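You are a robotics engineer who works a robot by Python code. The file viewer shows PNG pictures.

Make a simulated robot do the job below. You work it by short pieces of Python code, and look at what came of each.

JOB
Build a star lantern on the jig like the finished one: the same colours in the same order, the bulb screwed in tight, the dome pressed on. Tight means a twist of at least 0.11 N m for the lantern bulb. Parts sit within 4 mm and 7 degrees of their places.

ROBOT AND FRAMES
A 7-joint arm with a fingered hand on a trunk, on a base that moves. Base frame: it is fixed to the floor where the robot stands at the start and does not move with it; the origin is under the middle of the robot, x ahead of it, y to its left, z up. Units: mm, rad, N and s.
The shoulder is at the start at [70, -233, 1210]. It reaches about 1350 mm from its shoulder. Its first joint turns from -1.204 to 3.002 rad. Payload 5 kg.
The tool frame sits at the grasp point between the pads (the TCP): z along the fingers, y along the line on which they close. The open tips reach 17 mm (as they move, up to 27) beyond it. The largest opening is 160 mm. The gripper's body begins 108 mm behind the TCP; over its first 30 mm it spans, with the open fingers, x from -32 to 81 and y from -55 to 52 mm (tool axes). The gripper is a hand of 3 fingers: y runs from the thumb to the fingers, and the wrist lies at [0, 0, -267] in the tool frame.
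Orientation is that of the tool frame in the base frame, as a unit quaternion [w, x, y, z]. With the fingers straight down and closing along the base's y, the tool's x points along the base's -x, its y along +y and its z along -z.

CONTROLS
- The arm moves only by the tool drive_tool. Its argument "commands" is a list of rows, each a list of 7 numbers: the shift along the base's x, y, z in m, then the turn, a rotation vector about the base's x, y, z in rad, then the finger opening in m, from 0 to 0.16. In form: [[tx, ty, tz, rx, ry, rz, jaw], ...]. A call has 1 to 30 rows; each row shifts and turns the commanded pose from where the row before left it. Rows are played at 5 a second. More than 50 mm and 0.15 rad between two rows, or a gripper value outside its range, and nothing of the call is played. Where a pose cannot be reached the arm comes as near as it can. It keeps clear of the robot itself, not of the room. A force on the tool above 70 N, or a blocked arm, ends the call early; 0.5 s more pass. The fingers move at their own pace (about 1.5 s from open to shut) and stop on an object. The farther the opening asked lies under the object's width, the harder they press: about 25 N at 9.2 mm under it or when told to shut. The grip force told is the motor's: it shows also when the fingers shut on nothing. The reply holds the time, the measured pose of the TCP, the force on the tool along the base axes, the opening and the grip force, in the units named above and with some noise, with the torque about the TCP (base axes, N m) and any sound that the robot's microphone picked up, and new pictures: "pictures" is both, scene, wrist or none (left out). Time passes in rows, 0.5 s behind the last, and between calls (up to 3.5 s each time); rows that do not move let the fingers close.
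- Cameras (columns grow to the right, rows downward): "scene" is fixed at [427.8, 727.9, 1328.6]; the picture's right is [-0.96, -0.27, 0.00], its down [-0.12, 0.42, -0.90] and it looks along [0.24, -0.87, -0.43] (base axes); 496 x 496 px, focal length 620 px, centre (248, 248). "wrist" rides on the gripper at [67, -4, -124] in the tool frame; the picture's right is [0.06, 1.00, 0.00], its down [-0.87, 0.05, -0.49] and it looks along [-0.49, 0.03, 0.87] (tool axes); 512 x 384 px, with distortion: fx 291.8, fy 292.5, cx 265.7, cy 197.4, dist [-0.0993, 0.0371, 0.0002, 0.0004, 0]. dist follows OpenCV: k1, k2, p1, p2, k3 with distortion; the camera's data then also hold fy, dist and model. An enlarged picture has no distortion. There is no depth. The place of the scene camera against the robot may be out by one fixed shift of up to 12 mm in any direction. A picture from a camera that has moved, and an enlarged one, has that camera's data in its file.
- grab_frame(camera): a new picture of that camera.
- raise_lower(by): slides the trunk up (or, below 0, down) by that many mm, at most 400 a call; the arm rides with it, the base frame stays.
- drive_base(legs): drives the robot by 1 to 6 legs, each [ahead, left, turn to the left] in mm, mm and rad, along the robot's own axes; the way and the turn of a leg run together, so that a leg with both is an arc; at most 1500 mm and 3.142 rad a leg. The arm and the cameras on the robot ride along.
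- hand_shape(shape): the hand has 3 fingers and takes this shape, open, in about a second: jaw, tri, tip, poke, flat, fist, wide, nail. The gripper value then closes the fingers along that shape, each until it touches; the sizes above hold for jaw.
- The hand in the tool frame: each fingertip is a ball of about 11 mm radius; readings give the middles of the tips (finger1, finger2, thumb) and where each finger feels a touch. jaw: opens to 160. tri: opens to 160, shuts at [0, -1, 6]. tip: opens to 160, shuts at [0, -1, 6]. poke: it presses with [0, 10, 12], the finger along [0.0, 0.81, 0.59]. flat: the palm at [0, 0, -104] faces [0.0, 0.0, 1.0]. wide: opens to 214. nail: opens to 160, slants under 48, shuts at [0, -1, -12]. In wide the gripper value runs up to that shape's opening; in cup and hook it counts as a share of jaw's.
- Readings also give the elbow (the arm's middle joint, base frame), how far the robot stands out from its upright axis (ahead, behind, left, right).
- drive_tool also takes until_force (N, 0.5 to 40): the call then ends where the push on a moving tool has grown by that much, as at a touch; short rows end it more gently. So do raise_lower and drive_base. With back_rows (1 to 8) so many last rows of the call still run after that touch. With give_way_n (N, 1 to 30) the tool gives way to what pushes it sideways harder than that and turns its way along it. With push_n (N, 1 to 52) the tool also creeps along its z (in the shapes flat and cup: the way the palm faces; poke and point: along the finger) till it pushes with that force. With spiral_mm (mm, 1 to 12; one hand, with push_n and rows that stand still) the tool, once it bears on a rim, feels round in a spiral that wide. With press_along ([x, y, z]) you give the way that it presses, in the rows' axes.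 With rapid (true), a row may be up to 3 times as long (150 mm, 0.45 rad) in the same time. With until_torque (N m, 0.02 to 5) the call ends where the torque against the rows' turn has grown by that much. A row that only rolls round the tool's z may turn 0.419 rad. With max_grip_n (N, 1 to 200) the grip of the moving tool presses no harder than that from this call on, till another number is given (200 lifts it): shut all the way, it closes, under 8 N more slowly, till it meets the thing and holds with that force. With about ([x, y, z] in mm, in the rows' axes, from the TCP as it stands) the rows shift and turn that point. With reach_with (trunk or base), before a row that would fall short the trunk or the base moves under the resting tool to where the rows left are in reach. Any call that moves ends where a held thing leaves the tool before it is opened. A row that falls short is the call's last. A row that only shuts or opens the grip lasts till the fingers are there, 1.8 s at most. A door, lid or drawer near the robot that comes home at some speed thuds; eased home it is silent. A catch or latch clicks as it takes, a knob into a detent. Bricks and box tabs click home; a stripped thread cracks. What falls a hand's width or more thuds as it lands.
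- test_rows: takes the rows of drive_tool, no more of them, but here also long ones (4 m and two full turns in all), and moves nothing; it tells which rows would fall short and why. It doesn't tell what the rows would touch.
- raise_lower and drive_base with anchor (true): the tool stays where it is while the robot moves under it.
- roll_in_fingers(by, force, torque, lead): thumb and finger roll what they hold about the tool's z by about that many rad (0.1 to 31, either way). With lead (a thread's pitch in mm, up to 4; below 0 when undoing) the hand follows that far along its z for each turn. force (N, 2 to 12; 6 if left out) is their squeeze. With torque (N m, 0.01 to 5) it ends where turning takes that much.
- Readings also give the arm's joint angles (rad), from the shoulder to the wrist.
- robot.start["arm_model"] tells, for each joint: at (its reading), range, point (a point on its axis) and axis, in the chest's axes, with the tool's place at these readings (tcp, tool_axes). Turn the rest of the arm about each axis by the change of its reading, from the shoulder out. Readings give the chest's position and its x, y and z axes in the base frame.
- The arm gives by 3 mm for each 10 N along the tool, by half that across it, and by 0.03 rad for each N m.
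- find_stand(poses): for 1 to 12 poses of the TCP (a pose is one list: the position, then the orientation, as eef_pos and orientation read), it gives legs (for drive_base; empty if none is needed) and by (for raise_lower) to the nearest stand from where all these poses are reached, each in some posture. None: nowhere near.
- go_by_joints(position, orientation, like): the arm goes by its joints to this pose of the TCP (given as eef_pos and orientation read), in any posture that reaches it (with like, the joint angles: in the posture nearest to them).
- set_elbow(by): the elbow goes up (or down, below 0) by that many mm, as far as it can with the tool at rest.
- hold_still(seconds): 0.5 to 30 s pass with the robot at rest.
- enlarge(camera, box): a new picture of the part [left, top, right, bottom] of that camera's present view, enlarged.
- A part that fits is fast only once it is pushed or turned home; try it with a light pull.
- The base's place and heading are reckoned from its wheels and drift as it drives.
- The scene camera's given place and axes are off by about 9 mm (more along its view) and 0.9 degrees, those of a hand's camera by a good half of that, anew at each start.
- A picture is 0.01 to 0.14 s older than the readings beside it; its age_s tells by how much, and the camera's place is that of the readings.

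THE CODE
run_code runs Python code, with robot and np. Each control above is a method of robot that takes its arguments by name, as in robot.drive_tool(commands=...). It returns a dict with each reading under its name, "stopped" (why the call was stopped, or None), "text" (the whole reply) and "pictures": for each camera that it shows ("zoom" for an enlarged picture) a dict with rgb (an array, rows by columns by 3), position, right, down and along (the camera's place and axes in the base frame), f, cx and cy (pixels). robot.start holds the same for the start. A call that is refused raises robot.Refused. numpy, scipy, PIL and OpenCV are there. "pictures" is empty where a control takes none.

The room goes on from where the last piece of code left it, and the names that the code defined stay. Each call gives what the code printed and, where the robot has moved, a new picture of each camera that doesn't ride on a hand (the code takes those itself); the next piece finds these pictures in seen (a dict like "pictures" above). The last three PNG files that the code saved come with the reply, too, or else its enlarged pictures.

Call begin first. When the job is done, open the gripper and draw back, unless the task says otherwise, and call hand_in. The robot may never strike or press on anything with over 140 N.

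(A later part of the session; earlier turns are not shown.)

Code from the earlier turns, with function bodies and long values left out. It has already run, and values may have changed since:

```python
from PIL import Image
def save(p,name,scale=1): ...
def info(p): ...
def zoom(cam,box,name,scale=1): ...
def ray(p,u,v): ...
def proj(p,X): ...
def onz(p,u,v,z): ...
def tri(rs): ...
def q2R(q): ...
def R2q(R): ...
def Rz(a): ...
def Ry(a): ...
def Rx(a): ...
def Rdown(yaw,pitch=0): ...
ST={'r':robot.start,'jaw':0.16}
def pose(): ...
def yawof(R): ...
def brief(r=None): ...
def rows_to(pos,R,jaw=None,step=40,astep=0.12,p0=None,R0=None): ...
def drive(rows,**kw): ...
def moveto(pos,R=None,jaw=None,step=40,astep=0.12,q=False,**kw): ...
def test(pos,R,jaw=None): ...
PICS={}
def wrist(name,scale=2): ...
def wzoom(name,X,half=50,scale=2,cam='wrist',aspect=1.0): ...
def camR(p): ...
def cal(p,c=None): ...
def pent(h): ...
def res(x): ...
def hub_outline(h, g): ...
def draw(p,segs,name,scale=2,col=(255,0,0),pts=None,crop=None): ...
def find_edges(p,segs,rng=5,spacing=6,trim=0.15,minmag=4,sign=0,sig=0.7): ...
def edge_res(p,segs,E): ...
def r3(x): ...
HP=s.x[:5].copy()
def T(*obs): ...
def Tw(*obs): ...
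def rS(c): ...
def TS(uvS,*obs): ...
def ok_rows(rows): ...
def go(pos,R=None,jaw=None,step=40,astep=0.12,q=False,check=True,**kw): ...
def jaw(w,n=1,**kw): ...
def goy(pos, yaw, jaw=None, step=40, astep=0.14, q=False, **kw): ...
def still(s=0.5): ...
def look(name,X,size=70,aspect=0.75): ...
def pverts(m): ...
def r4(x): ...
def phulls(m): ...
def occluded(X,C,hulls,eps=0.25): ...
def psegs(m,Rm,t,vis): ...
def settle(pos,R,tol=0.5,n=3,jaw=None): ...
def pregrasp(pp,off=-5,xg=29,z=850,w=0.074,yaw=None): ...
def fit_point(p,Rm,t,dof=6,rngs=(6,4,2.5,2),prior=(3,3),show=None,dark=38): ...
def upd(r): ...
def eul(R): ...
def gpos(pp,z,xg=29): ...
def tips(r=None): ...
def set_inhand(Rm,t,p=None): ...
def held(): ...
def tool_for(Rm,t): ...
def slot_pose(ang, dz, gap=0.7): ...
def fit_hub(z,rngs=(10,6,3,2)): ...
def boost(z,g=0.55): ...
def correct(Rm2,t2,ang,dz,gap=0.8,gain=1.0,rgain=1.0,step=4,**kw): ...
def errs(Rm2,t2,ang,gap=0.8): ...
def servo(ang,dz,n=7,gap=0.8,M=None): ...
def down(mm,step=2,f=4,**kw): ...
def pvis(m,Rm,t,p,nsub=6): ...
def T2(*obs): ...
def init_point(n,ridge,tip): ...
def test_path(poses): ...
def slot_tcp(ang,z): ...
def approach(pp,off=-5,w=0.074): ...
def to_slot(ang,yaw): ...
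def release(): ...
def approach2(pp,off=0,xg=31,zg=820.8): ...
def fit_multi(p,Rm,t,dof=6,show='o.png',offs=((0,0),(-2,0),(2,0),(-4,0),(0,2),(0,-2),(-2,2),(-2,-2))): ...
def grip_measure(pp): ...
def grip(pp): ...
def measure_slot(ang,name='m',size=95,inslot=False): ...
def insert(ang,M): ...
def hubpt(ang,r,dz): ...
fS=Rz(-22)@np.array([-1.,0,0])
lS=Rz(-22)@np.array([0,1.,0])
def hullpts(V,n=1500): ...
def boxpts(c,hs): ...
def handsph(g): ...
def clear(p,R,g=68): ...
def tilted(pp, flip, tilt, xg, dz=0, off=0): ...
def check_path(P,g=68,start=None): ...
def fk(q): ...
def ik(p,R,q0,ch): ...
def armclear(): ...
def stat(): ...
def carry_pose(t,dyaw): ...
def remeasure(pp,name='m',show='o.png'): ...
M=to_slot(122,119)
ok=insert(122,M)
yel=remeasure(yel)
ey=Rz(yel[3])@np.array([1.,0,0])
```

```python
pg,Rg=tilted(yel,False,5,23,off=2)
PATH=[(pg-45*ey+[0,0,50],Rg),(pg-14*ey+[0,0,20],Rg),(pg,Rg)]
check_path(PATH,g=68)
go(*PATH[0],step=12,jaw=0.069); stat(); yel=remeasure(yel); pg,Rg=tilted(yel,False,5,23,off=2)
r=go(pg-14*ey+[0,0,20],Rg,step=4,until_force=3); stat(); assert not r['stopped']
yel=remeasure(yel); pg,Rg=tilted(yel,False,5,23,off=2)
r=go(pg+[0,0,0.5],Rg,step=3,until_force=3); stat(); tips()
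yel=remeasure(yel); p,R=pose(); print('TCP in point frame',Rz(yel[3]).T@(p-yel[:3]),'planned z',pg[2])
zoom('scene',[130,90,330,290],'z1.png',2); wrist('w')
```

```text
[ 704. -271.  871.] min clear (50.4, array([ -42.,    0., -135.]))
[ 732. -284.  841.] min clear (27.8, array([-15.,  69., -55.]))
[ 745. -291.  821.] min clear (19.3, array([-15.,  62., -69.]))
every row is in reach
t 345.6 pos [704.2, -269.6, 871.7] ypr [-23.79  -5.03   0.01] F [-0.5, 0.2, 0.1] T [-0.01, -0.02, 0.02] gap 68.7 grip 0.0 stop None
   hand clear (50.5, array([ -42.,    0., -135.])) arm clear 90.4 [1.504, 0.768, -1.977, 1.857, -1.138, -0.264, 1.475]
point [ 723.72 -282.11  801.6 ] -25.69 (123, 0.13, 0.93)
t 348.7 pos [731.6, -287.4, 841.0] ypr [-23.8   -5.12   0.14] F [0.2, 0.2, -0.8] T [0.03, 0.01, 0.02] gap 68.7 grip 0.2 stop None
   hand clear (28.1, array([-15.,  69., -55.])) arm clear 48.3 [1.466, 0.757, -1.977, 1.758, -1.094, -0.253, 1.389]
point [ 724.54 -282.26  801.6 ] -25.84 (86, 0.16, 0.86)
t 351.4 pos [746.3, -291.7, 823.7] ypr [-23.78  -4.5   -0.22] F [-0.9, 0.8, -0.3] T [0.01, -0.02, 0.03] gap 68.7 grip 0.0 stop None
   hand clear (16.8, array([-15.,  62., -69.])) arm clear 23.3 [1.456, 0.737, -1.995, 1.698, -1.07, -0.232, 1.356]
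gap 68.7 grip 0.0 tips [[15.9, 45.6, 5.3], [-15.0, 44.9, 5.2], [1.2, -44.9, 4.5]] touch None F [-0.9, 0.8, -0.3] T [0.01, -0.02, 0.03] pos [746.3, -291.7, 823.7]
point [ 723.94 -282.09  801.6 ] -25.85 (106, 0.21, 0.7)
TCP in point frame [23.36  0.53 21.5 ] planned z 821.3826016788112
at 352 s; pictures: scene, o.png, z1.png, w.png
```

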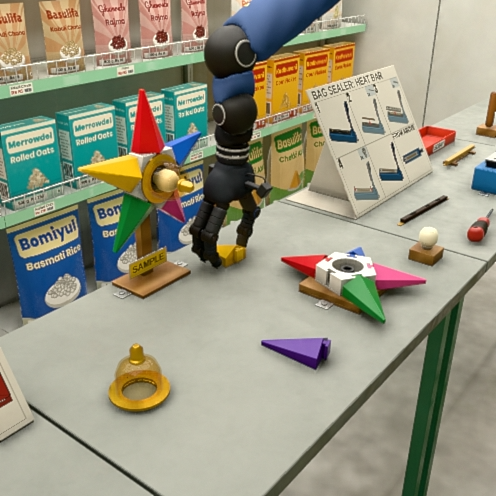

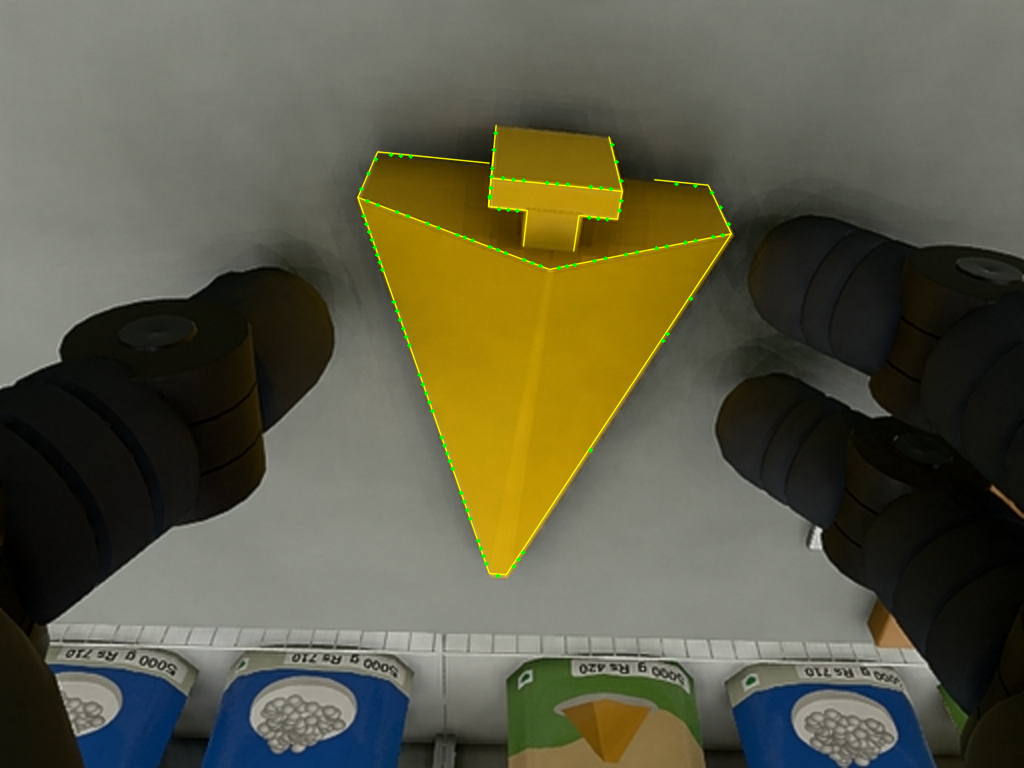

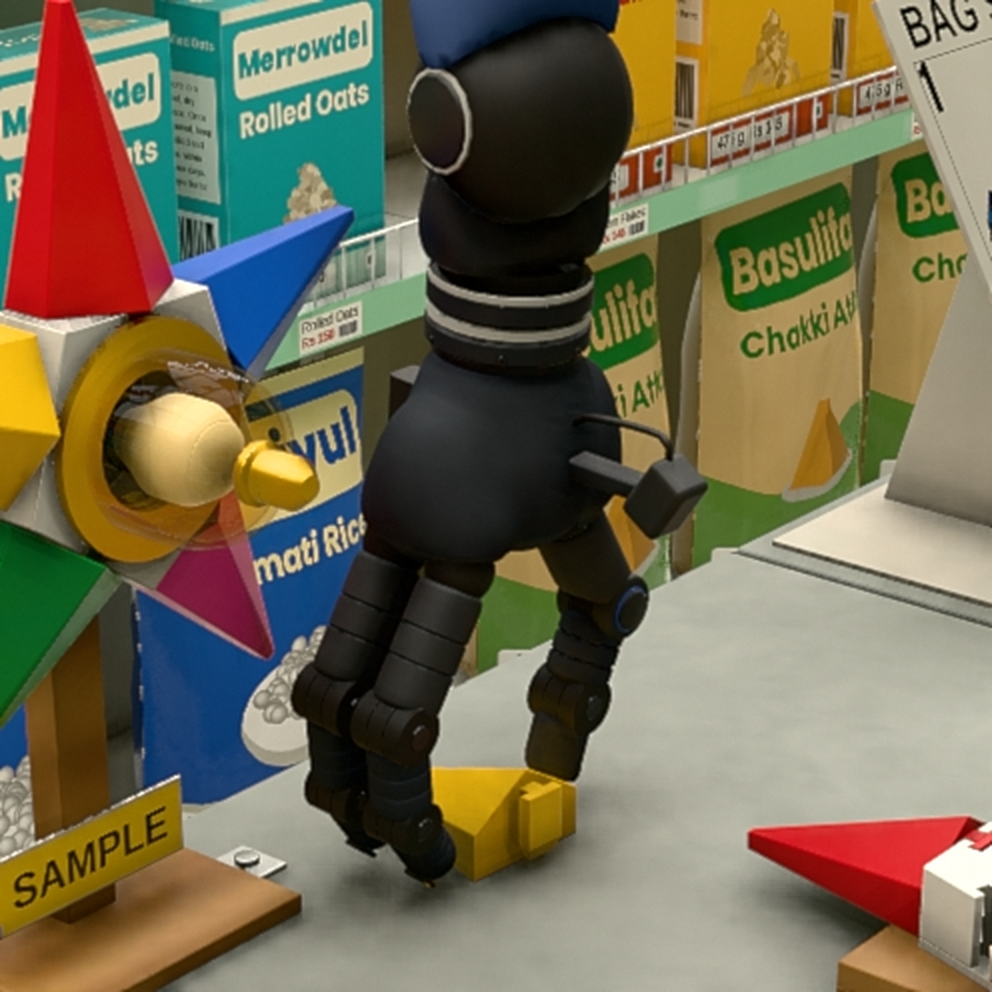

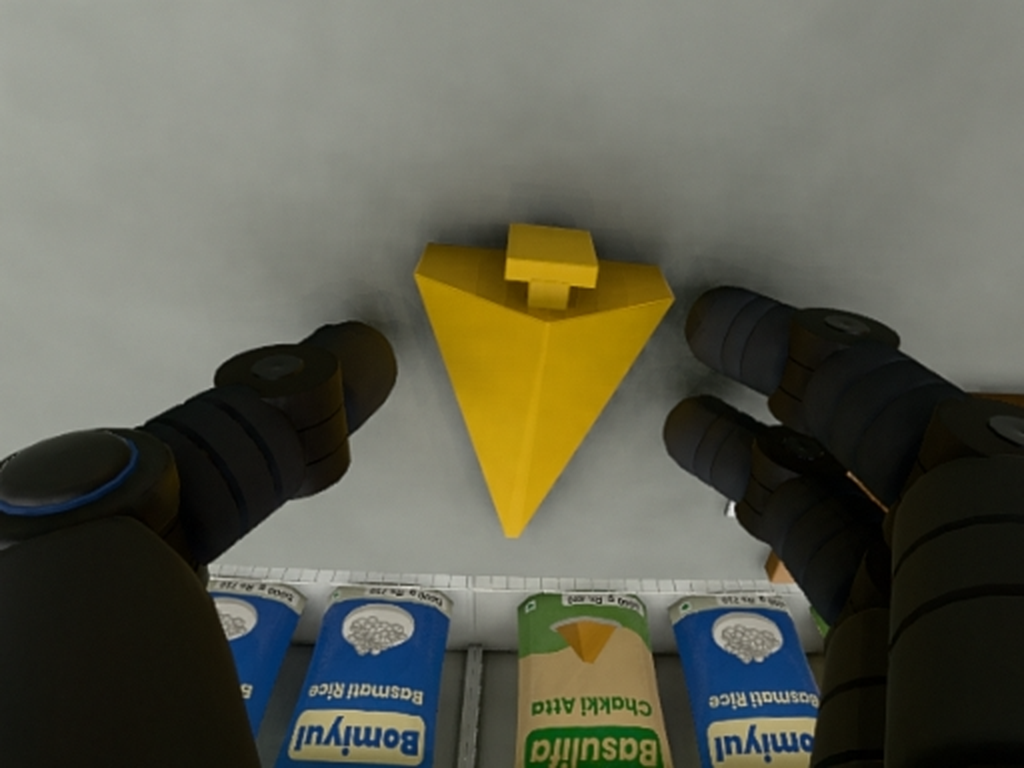

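```python
r=down(5,step=0.7,f=3); tips()
drive([[0,0,0.0005,0,0,0,ST['jaw']]])
jaw(0.058,2); jaw(0.0,4,max_grip_n=5); tips()
q=grip_measure(yel)
p0,R0=pose()
PATH=[(p0+[0,0,3]+8*fS-15*lS,R0),(p0+[0,0,4.5]+12*fS-95*lS,R0)]
check_path(PATH,g=42)
r=go(*PATH[0],step=3,until_force=5); tips(); stat()
if not r['stopped']: r=go(*PATH[1],step=5,until_force=5); tips(); stat()
wrist('w')
```

```text
t 353.7 pos [744.9, -293.1, 820.2] ypr [-23.78  -4.47  -0.11] F [0.6, -0.8, 1.2] T [0.04, -0.02, -0.03] gap 68.7 grip 0.1 stop stopped in row 6: the force on the tool changed by as much as was asked; the commanded pose now lies on the row's line, as far along as the tool got
gap 68.7 grip 0.1 tips [[15.9, 45.6, 5.3], [-15.0, 44.9, 5.2], [1.2, -44.9, 4.5]] touch [[20.4, 44.7, 17.6], None, None] F [0.6, -0.8, 1.2] T [0.04, -0.02, -0.03] pos [744.9, -293.1, 820.2]
gap 39.0 grip 4.9 tips [[14.9, 34.0, 6.2], [-15.9, 28.1, 6.5], [-0.1, -30.1, 4.8]] touch [[19.3, 28.4, 10.3], [-12.5, 17.4, 7.7], [3.8, -21.5, 5.3]] F [0.2, 0.1, 1.8] T [0.1, -0.01, 0.02] pos [744.8, -293.3, 820.4]
[ 718.09 -281.74  801.76] [-19.97  -0.4   -0.49] (107, 0.15, 0.83)
in hand [30.42 -0.26 16.21] [-3.83  4.05  0.08]
[ 732. -304.  823.] min clear (22.1, array([-15.,  56., -55.]))
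[ 698. -377.  825.] min clear (34.3, array([-15.,  56., -55.]))
every row is in reach
t 359.0 pos [731.5, -303.0, 823.6] ypr [-23.78  -4.72  -0.18] F [-0.1, -0.4, -0.1] T [-0.03, -0.03, -0.01] gap 39.0 grip 5.6 stop None
gap 39.0 grip 5.6 tips [[14.9, 34.0, 6.2], [-15.9, 28.1, 6.5], [-0.1, -30.1, 4.8]] touch [[16.0, 26.4, 6.1], [-13.3, 18.7, 6.1], [2.6, -20.7, 4.7]] F [-0.1, -0.4, -0.1] T [-0.03, -0.03, -0.01] pos [731.5, -303.0, 823.6]
   hand clear (35.3, array([-15.,  54., -55.])) arm clear 34.0 [1.452, 0.766, -1.995, 1.728, -1.068, -0.246, 1.353]
t 362.8 pos [697.1, -376.6, 825.0] ypr [-23.79  -4.7   -0.06] F [0.2, 0.3, 0.3] T [0.02, -0.01, 0.02] gap 39.0 grip 5.0 stop None
gap 39.0 grip 5.0 tips [[14.9, 34.0, 6.2], [-15.9, 28.1, 6.5], [-0.1, -30.1, 4.8]] touch [[16.3, 25.6, 6.4], [-13.3, 18.7, 6.7], [2.2, -21.3, 5.2]] F [0.2, 0.3, 0.3] T [0.02, -0.01, 0.02] pos [697.1, -376.6, 825.0]
   hand clear (100.8, array([-15.,  54., -55.])) arm clear 83.4 [1.475, 0.902, -2.023, 1.796, -1.044, -0.257, 1.272]
at 363 s; pictures: scene, m.png, o.png, w.png
```

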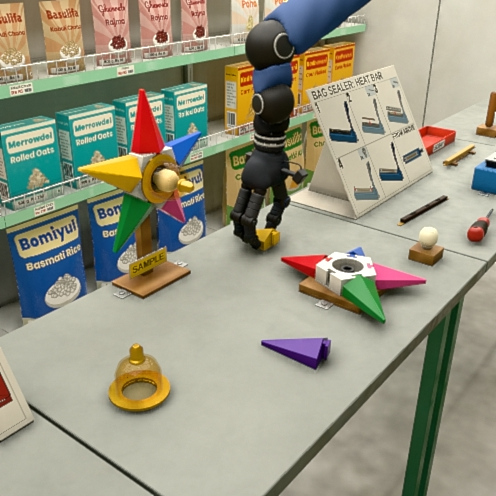

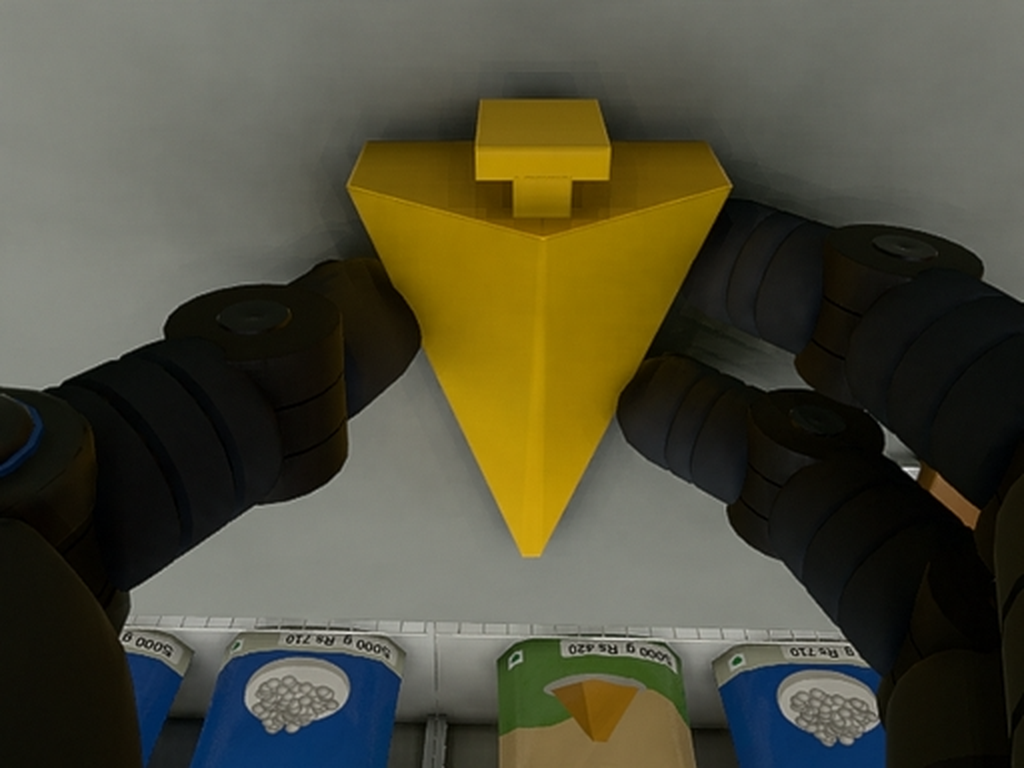

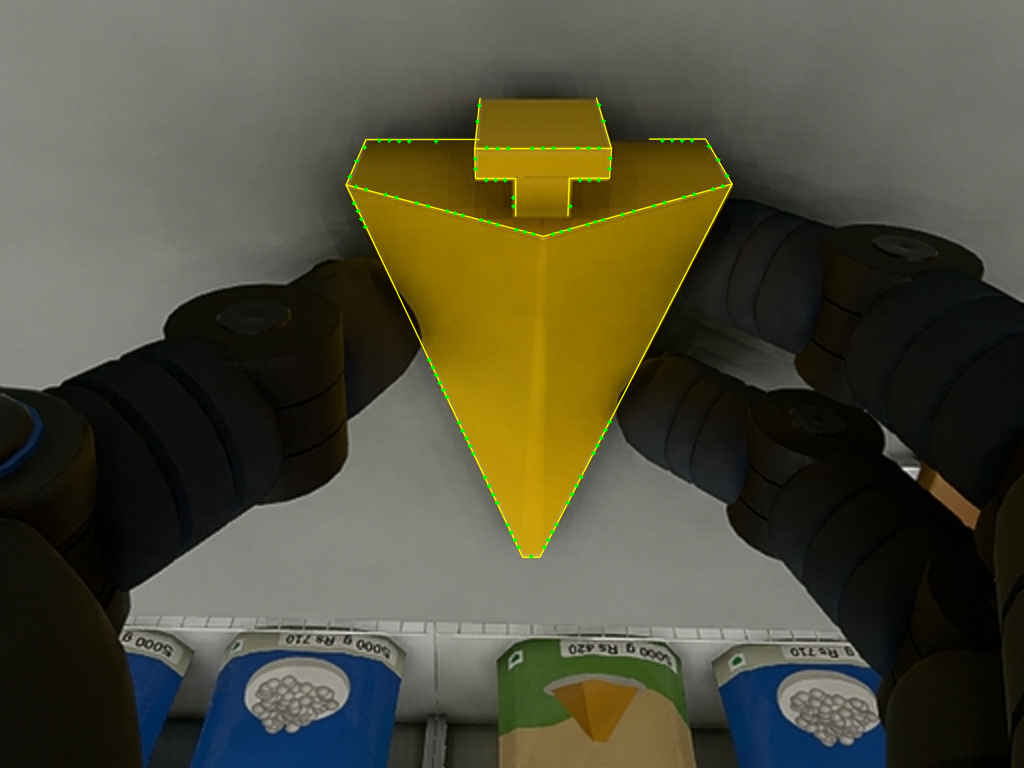

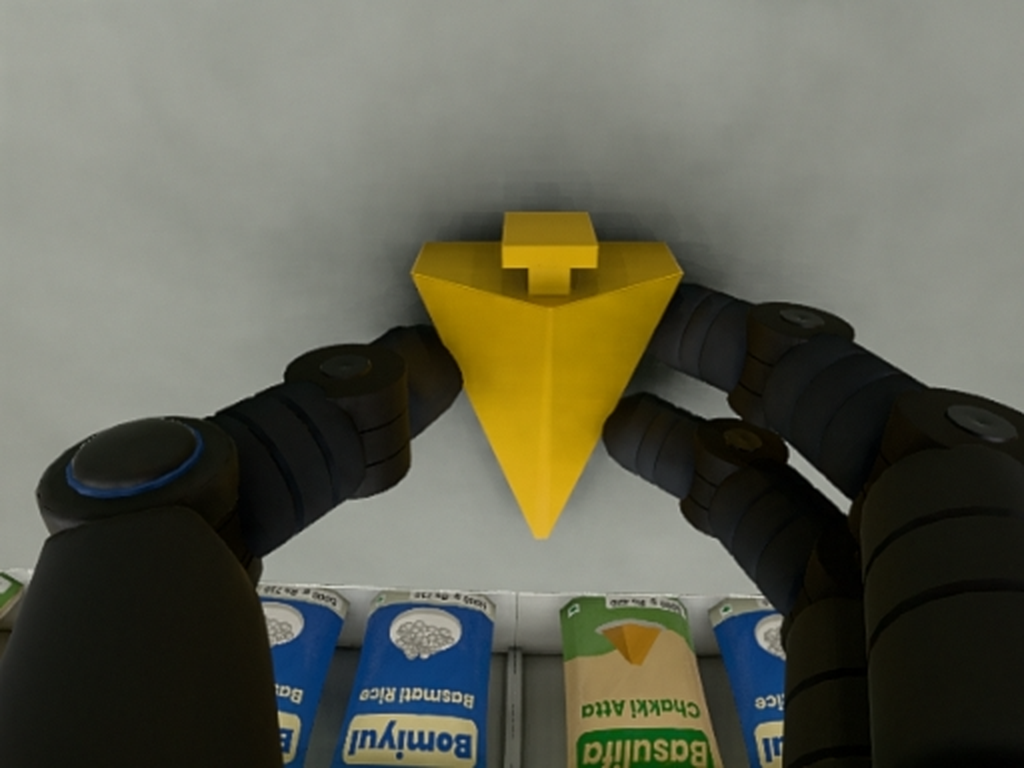

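```python
r=down(8,step=0.8,f=3); tips()
Rm,t=held(); yel=np.array([t[0],t[1],801.6,eul(Rm)[0]]); print(yel)
drive([[0,0,0.0008,0,0,0,0.0]]); jaw(0.07,3); tips()
go(pose()[0]+[0,0,30],step=8)
goy(gpos(yel,870),yel[3]-4,step=10); stat()
yel=remeasure(yel)
yel,e=approach2(yel,off=-4,xg=30)
if abs(e[0]-30)<3 and abs(e[1])<3 and e[2]<20.3: q=grip(yel)
```

```text
t 365.2 pos [697.5, -377.1, 819.8] ypr [-23.79  -4.59  -0.09] F [-0.4, 0.2, 0.8] T [0.03, -0.01, 0.04] gap 39.0 grip 4.8 stop stopped in row 9: the force on the tool changed by as much as was asked; the commanded pose now lies on the row's line, as far along as the tool got
gap 39.0 grip 4.8 tips [[14.9, 34.0, 6.2], [-15.9, 28.1, 6.5], [-0.1, -30.1, 4.8]] touch [[16.6, 26.3, 7.4], [-13.2, 18.7, 6.6], [3.4, -20.2, 4.7]] F [-0.4, 0.2, 0.8] T [0.03, -0.01, 0.04] pos [697.5, -377.1, 819.8]
[ 670.82 -365.65  801.6   -19.97]
gap 69.8 grip 0.0 tips [[14.1, 46.3, 5.7], [-14.9, 45.2, 5.4], [0.1, -47.0, 4.7]] touch None F [0.9, -0.1, -0.2] T [0.05, 0.02, 0.02] pos [697.5, -377.0, 819.8]
t 368.4 pos [698.1, -375.6, 851.5] ypr [-23.9   -4.67   0.05] F [0.3, 0.1, 0.5] T [0.02, 0.0, 0.02] gap 69.7 grip 0.0 stop None
t 369.3 pos [698.5, -375.6, 869.5] ypr [-24.13   0.09  -0.14] F [0.3, -0.4, 0.2] T [0.0, 0.04, 0.0] gap 69.7 grip 0.0 stop None
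   hand clear (74.2, array([   0.,   22., -135.])) arm clear 95.8 [1.553, 0.923, -1.984, 1.812, -1.159, -0.113, 1.288]
point [ 670.66 -365.91  801.6 ] -20.24 (143, 0.11, 0.95)
t 370.7 pos [698.8, -376.7, 857.2] ypr [-24.13   0.09  -0.14] F [0.0, 0.1, 0.2] T [-0.02, -0.01, -0.01] gap 69.7 grip 0.0 stop None
point [ 671.56 -365.16  801.6 ] -20.09 (144, 0.2, 0.89)
t 373.6 pos [699.3, -375.2, 820.3] ypr [-24.13   0.2   -0.16] F [-0.1, -0.4, -0.3] T [0.01, -0.03, -0.02] gap 69.7 grip 0.0 stop None
point [ 672.26 -365.06  801.6 ] -20.13 (106, 0.2, 0.77)
TCP in point frame [28.79 -0.25 18.9 ] touch None
gap 38.9 grip 2.7 tips [[14.7, 31.9, 6.4], [-15.7, 21.8, 5.3], [0.5, -33.9, 5.5]] touch [[17.7, 23.4, 6.9], [-12.5, 12.4, 7.1], [3.7, -23.0, 4.7]] F [0.2, -0.5, -0.2] T [-0.01, 0.0, -0.01] pos [699.2, -375.3, 820.5]
gap 37.6 grip 14.2 tips [[15.1, 30.3, 5.9], [-14.9, 20.9, 5.5], [-0.2, -32.2, 3.5]] touch [[17.4, 23.4, 7.3], [-12.9, 13.3, 5.6], [1.3, -23.1, 3.6]] F [0.2, 0.0, -0.8] T [-0.01, 0.01, 0.03] pos [699.2, -375.3, 820.4]
[ 669.69 -365.02  802.76] [-25.1   -0.5   -0.63] (108, 0.1, 0.86)
in hand [31.11 -2.64 17.69] [ 0.98 -0.59  0.49]
at 378 s; pictures: scene, m.png, o.png
```

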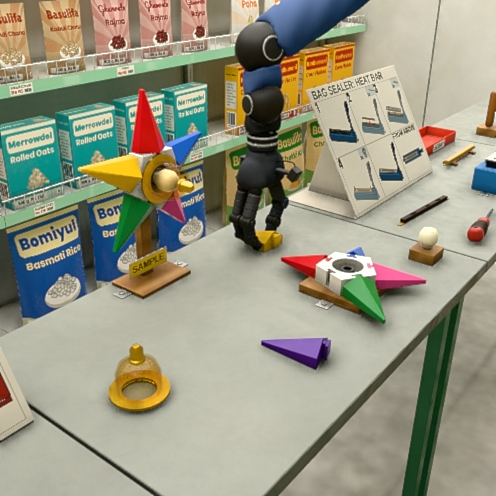

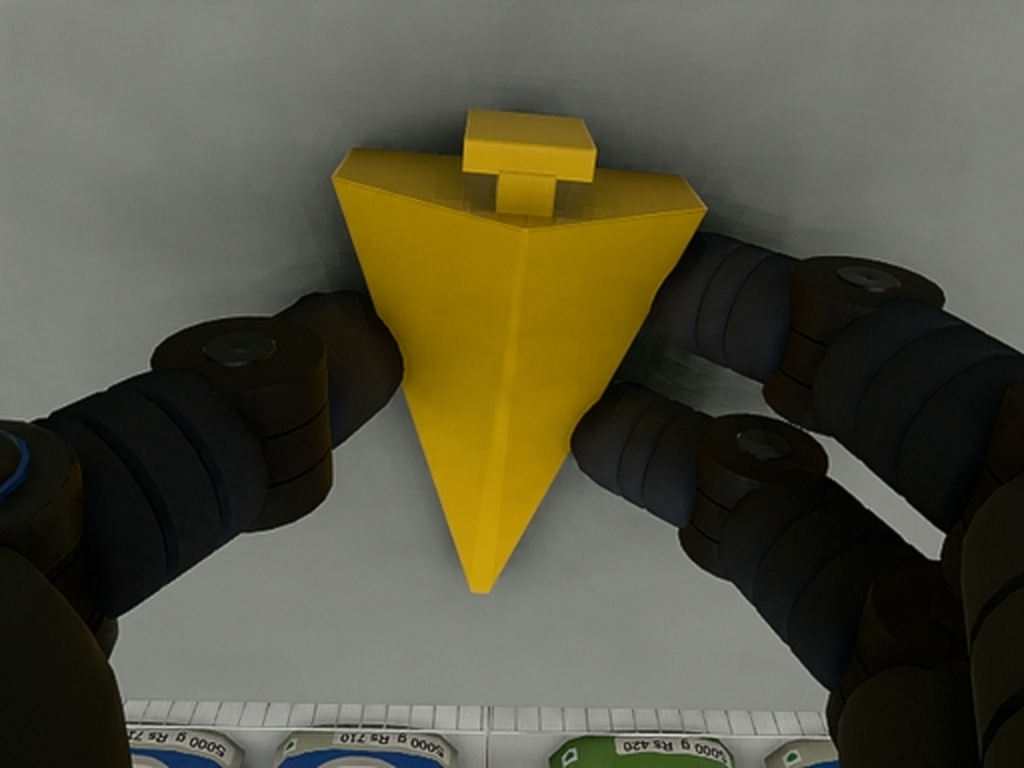

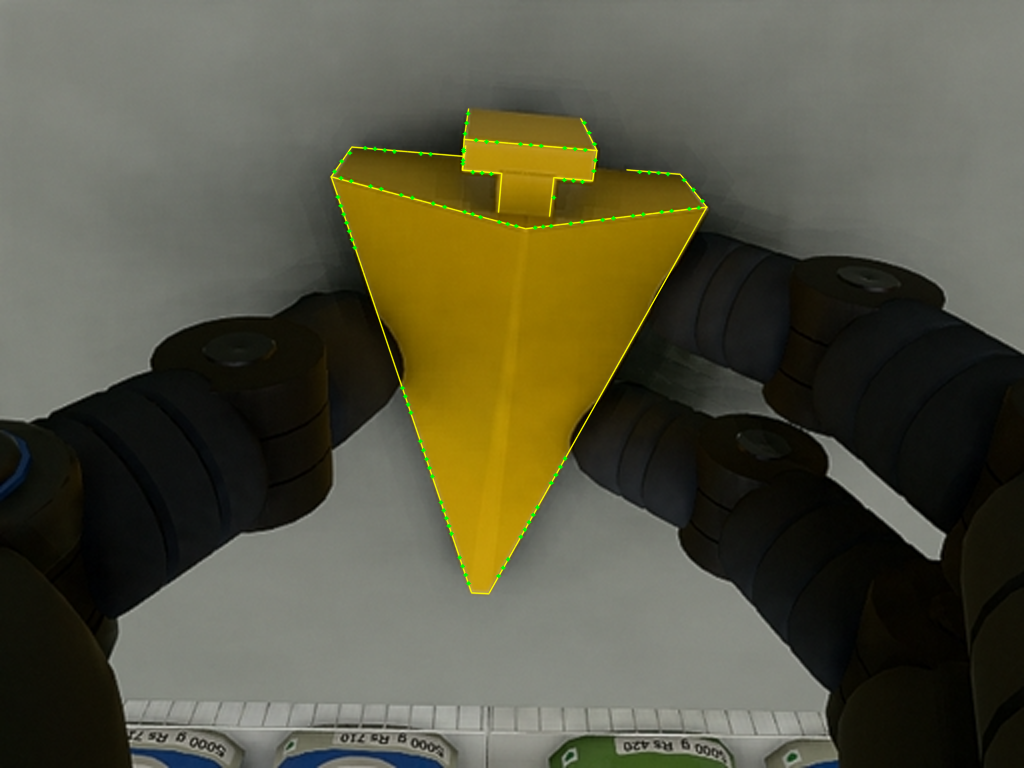

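```python
go(pose()[0]+[0,0,25],step=6); tips()
goy([665,-365,925],-24,step=20)
goy([570,-260,930],20,step=25)
M=to_slot(50,51); print(ST['r']['joint angles'])
```

```text
t 379.9 pos [698.5, -376.1, 844.7] ypr [-24.13   0.09  -0.14] F [0.1, 0.3, -0.7] T [0.03, 0.02, -0.01] gap 37.0 grip 16.2 stop None
gap 37.0 grip 16.2 tips [[15.1, 30.3, 5.9], [-14.9, 20.9, 5.5], [-0.2, -30.6, 3.3]] touch [[17.8, 23.1, 5.7], [-13.5, 14.6, 5.9], [2.0, -22.7, 4.2]] F [0.1, 0.3, -0.7] T [0.03, 0.02, -0.01] pos [698.5, -376.1, 844.7]
t 381.4 pos [665.6, -364.9, 925.3] ypr [-24.13  -0.09   0.14] F [0.1, -0.2, 0.1] T [0.03, -0.04, 0.0] gap 37.0 grip 16.0 stop None
t 383.1 pos [570.4, -261.2, 930.9] ypr [20.17 -0.17  0.32] F [-0.6, -0.4, 0.4] T [0.03, -0.01, 0.02] gap 37.0 grip 16.3 stop None
target [ 556.32 -179.01  878.42] [50.98  0.58  0.5 ]
t 384.2 pos [556.6, -177.1, 930.5] ypr [51.08  0.31 -0.11] F [-0.1, -0.6, -0.4] T [-0.05, 0.03, -0.02] gap 37.0 grip 15.9 stop None
t 385.2 pos [554.1, -178.9, 892.6] ypr [50.82  0.01  0.51] F [0.3, -0.3, -0.4] T [-0.01, 0.0, 0.04] gap 37.0 grip 15.9 stop None
t 386.1 pos [557.6, -177.5, 877.9] ypr [51.08  0.63  0.55] F [0.4, -0.6, -1.2] T [-0.01, -0.01, -0.01] gap 37.0 grip 15.6 stop None
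gap 37.0 grip 15.6 tips [[15.1, 30.3, 5.9], [-14.9, 20.9, 5.5], [-0.2, -30.6, 3.3]] touch [[17.4, 23.2, 6.0], [-13.0, 13.4, 5.6], [3.0, -22.5, 3.7]] F [0.4, -0.6, -1.2] T [-0.01, -0.01, -0.01] pos [557.6, -177.5, 877.9]
rel [ 0.81 -1.05 10.77] ypr [-0.7   0.17  0.23] fit (111, 0.13, 0.89) hub (108, 0.04, 0.99) [ 1.25  0.03  0.23 -0.11 -0.21  0.54]
rel [ 0.42 -0.21  3.96] ypr [-0.21  0.5  -0.13] fit (109, 0.14, 0.85) hub (99, 0.04, 1.0) [ 0.77 -0.44  0.22 -0.01 -0.16  0.52]
[1.466, 0.696, -1.967, 2.121, -1.223, -0.3, 0.49]
at 388 s; pictures: scene, m.png, o.png
```

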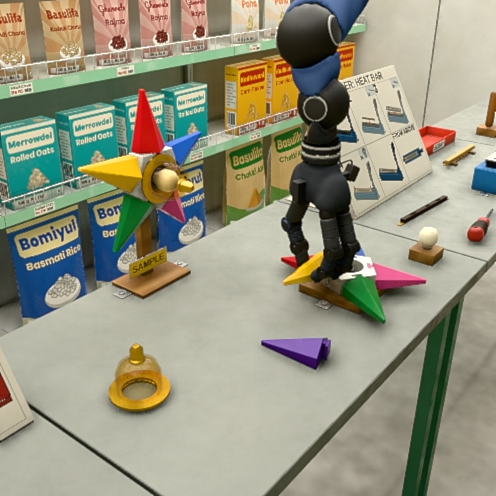

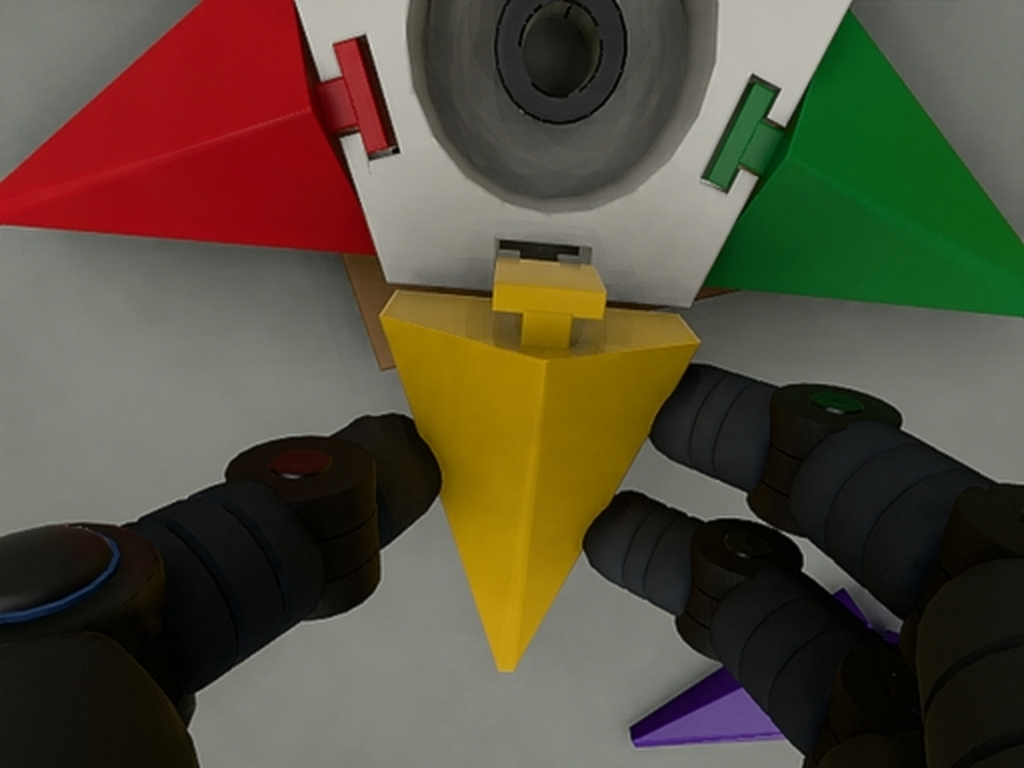

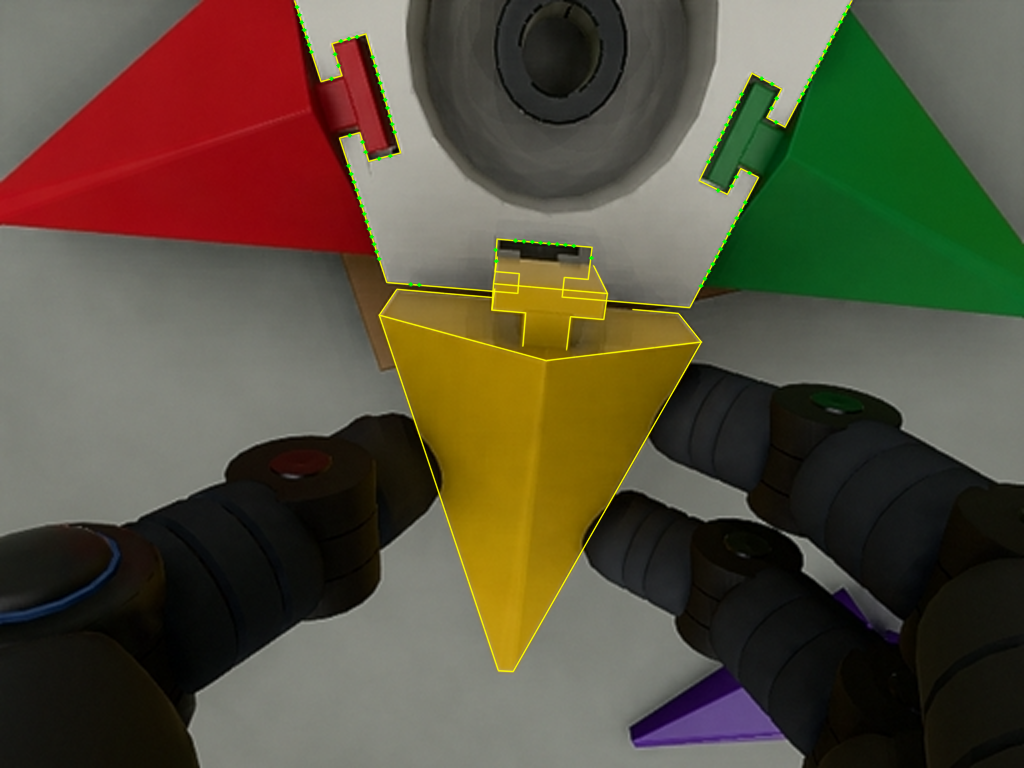

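```python
ok=insert(50,M); print(ok)
if ok:
    release(); goy([500,-239,950],0,jaw=0.12); look('c1',HP[:3],170)
zoom('scene',[275,190,445,360],'z1.png',2);
```

```text
t 389.8 pos [556.4, -178.0, 854.7] ypr [51.54  0.92  0.19] F [-0.9, 0.2, 0.0] T [0.0, 0.0, -0.01] gap 36.8 grip 16.1 stop None
rel [  0.01   0.07 -12.34] ypr [-0.18  0.58  0.08] fit (92, 0.11, 0.86) hub (110, 0.04, 1.0) [-0.11 -0.05 -0.29 -0.12 -0.22  0.56]
t 393.6 pos [556.3, -178.7, 834.3] ypr [51.54  0.92  0.19] F [-0.1, 0.3, 2.8] T [-0.03, 0.0, -0.02] gap 36.8 grip 16.0 stop stopped in row 13: the force on the tool changed by as much as was asked; the commanded pose now lies on the row's line, as far along as the tool got
gap 36.8 grip 16.2 tips [[15.1, 30.3, 5.9], [-14.9, 20.9, 5.5], [-0.2, -30.6, 3.3]] touch [[18.4, 22.3, 6.1], [-12.6, 14.6, 6.8], [1.9, -22.7, 4.0]] F [-0.3, 1.0, 2.4] T [-0.05, -0.01, 0.0] pos [556.3, -178.7, 834.3]
depth -32.937540927016926 [0.01, 0.21, 2.31]
True
gap 58.8 grip 0.0 tips [[15.6, 40.1, 6.2], [-14.7, 38.8, 6.6], [0.4, -41.2, 5.0]] touch None F [-0.1, -0.6, 0.4] T [-0.01, 0.02, -0.02] pos [556.9, -178.4, 835.3]
t 398.1 pos [558.0, -179.4, 890.0] ypr [51.34  0.88  0.29] F [-0.7, -0.5, 0.7] T [0.01, -0.01, -0.01] gap 58.8 grip 0.0 stop None
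t 400.0 pos [499.0, -237.8, 949.8] ypr [ 0.11 -0.11  0.11] F [0.2, -0.1, 0.9] T [0.01, -0.01, -0.01] gap 117.7 grip 0.1 stop None
at 400 s; pictures: scene, m.png, c1.png, z1.png
```

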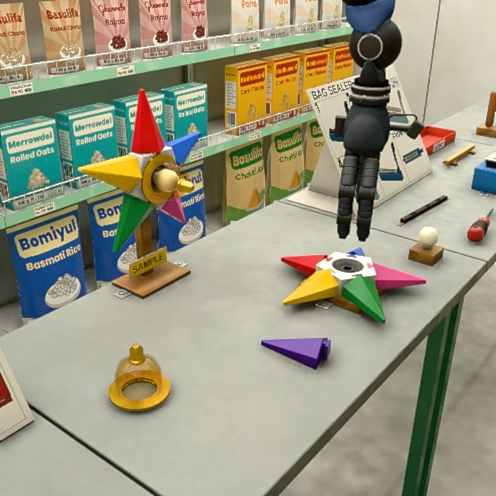

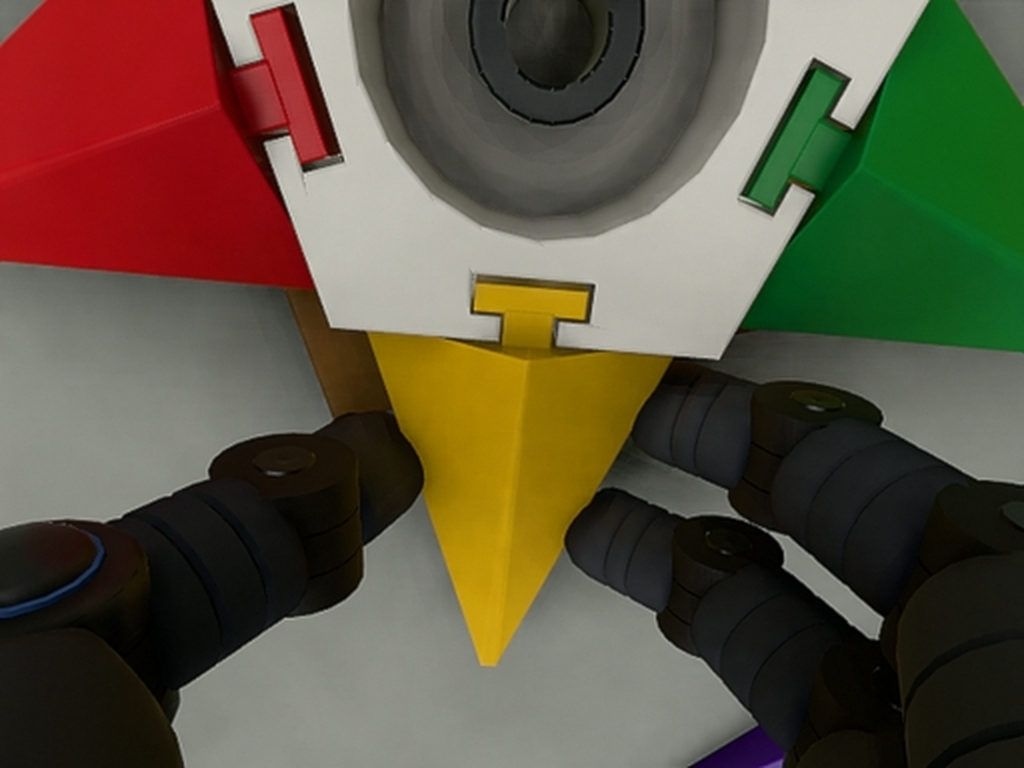

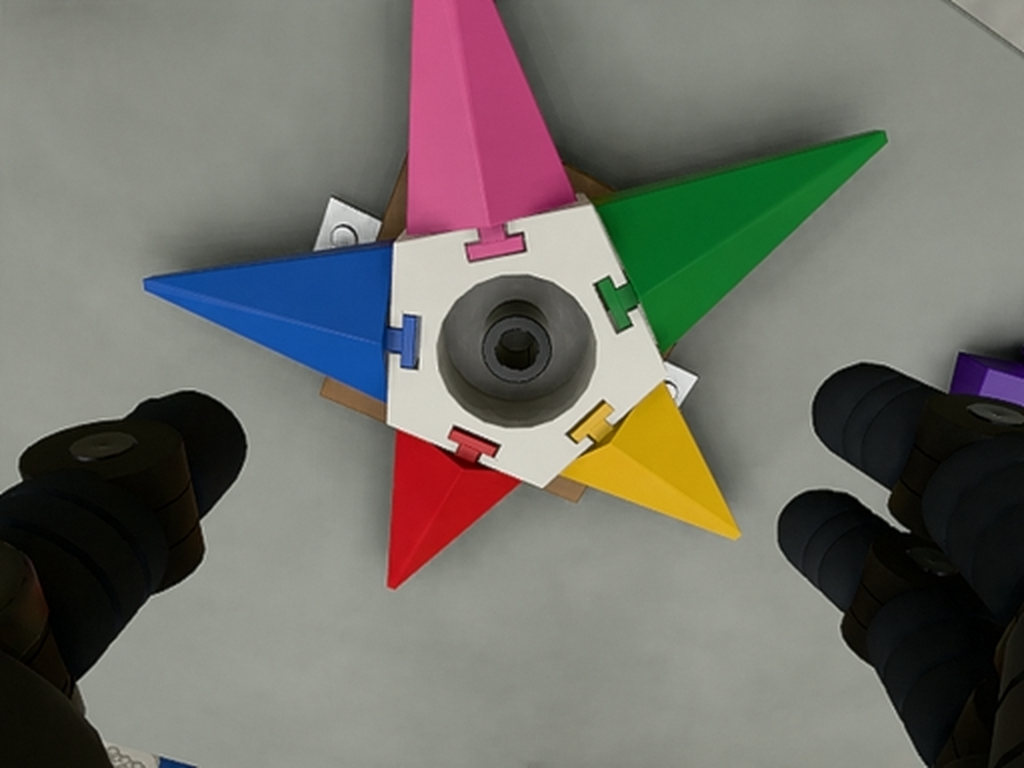

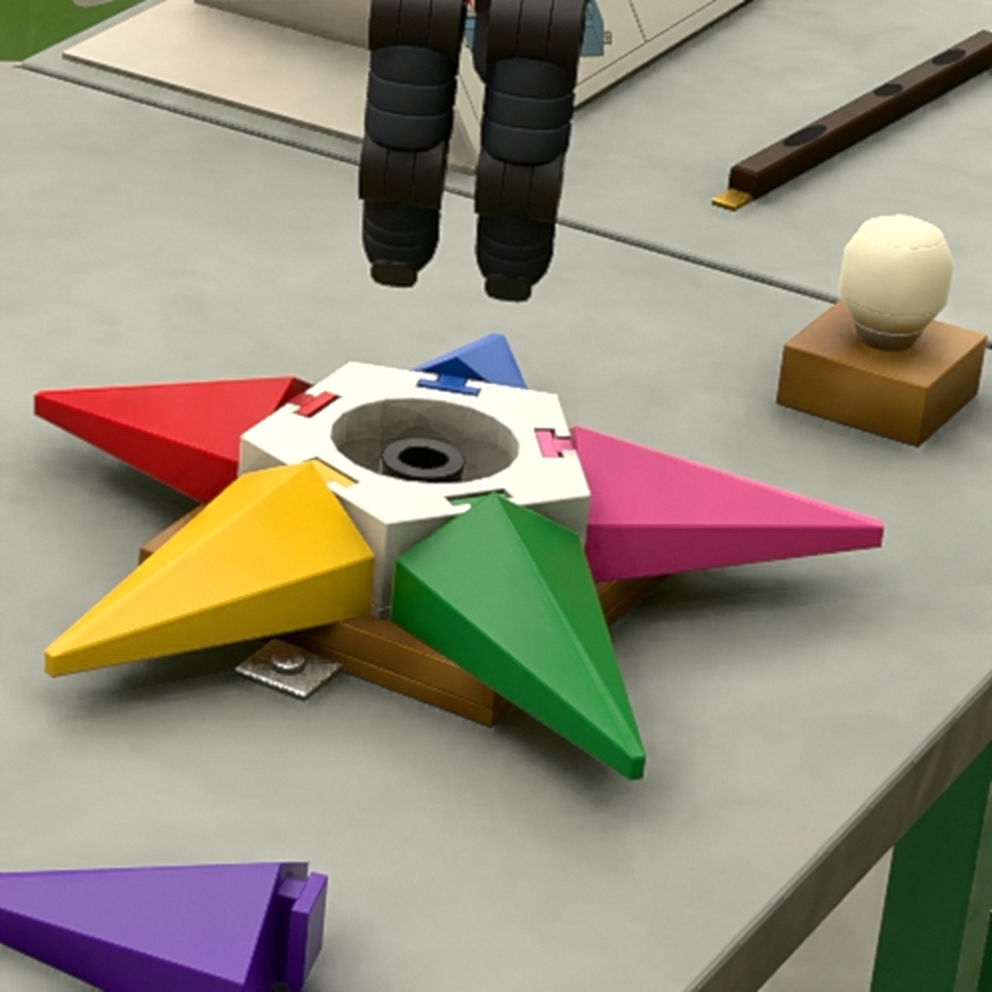

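```python
r=upd(robot.raise_lower(by=70,anchor=True)); brief(); print(r['chest position'])
BULB=np.array([381,-385,850.])
goy([410,-330,940],0,jaw=0.11,step=25)
goy([375,-385,935],0,step=20); look('b1',BULB,50); print(ST['r']['joint angles'])
goy([381,-410,920],90,step=20); look('b2',BULB,50)
goy([440,-385,910],180,step=20); look('b3',BULB,50)
zb=zoom('scene',[403,220,453,270],'z1.png',2)
Image.fromarray(np.hstack([PICS[n]['rgb'] for n in('b1','b2','b3')])).save('m.png')
```

```text
t 402.3 pos [499.9, -237.0, 949.3] ypr [ 0.23 -0.    0.11] F [0.0, 0.1, 0.1] T [-0.01, 0.01, 0.02] gap 117.7 grip 0.0 stop None
[4.0, -7.7, 1452.1]
t 404.0 pos [408.9, -331.3, 939.7] ypr [ 0.23 -0.11  0.11] F [0.1, 0.3, 0.5] T [0.0, -0.03, 0.03] gap 108.9 grip 0.1 stop None
t 405.3 pos [374.4, -385.3, 935.9] ypr [-0.23 -0.11 -0.11] F [-0.1, -0.7, -0.2] T [0.0, 0.01, 0.0] gap 108.9 grip 0.1 stop None
[1.604, 1.293, -2.115, 2.505, -1.248, -0.407, 1.148]
t 408.5 pos [384.0, -407.8, 919.5] ypr [90.    0.16 -0.16] F [0.3, 0.6, 0.4] T [-0.03, 0.01, 0.03] gap 108.9 grip 0.0 stop None
t 411.8 pos [438.9, -386.7, 908.7] ypr [-179.77   -0.34   -0.12] F [0.2, -0.1, -0.1] T [0.0, 0.01, 0.01] gap 108.9 grip 0.1 stop None
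at 412 s; pictures: scene, b3.png, z1.png, m.png
```

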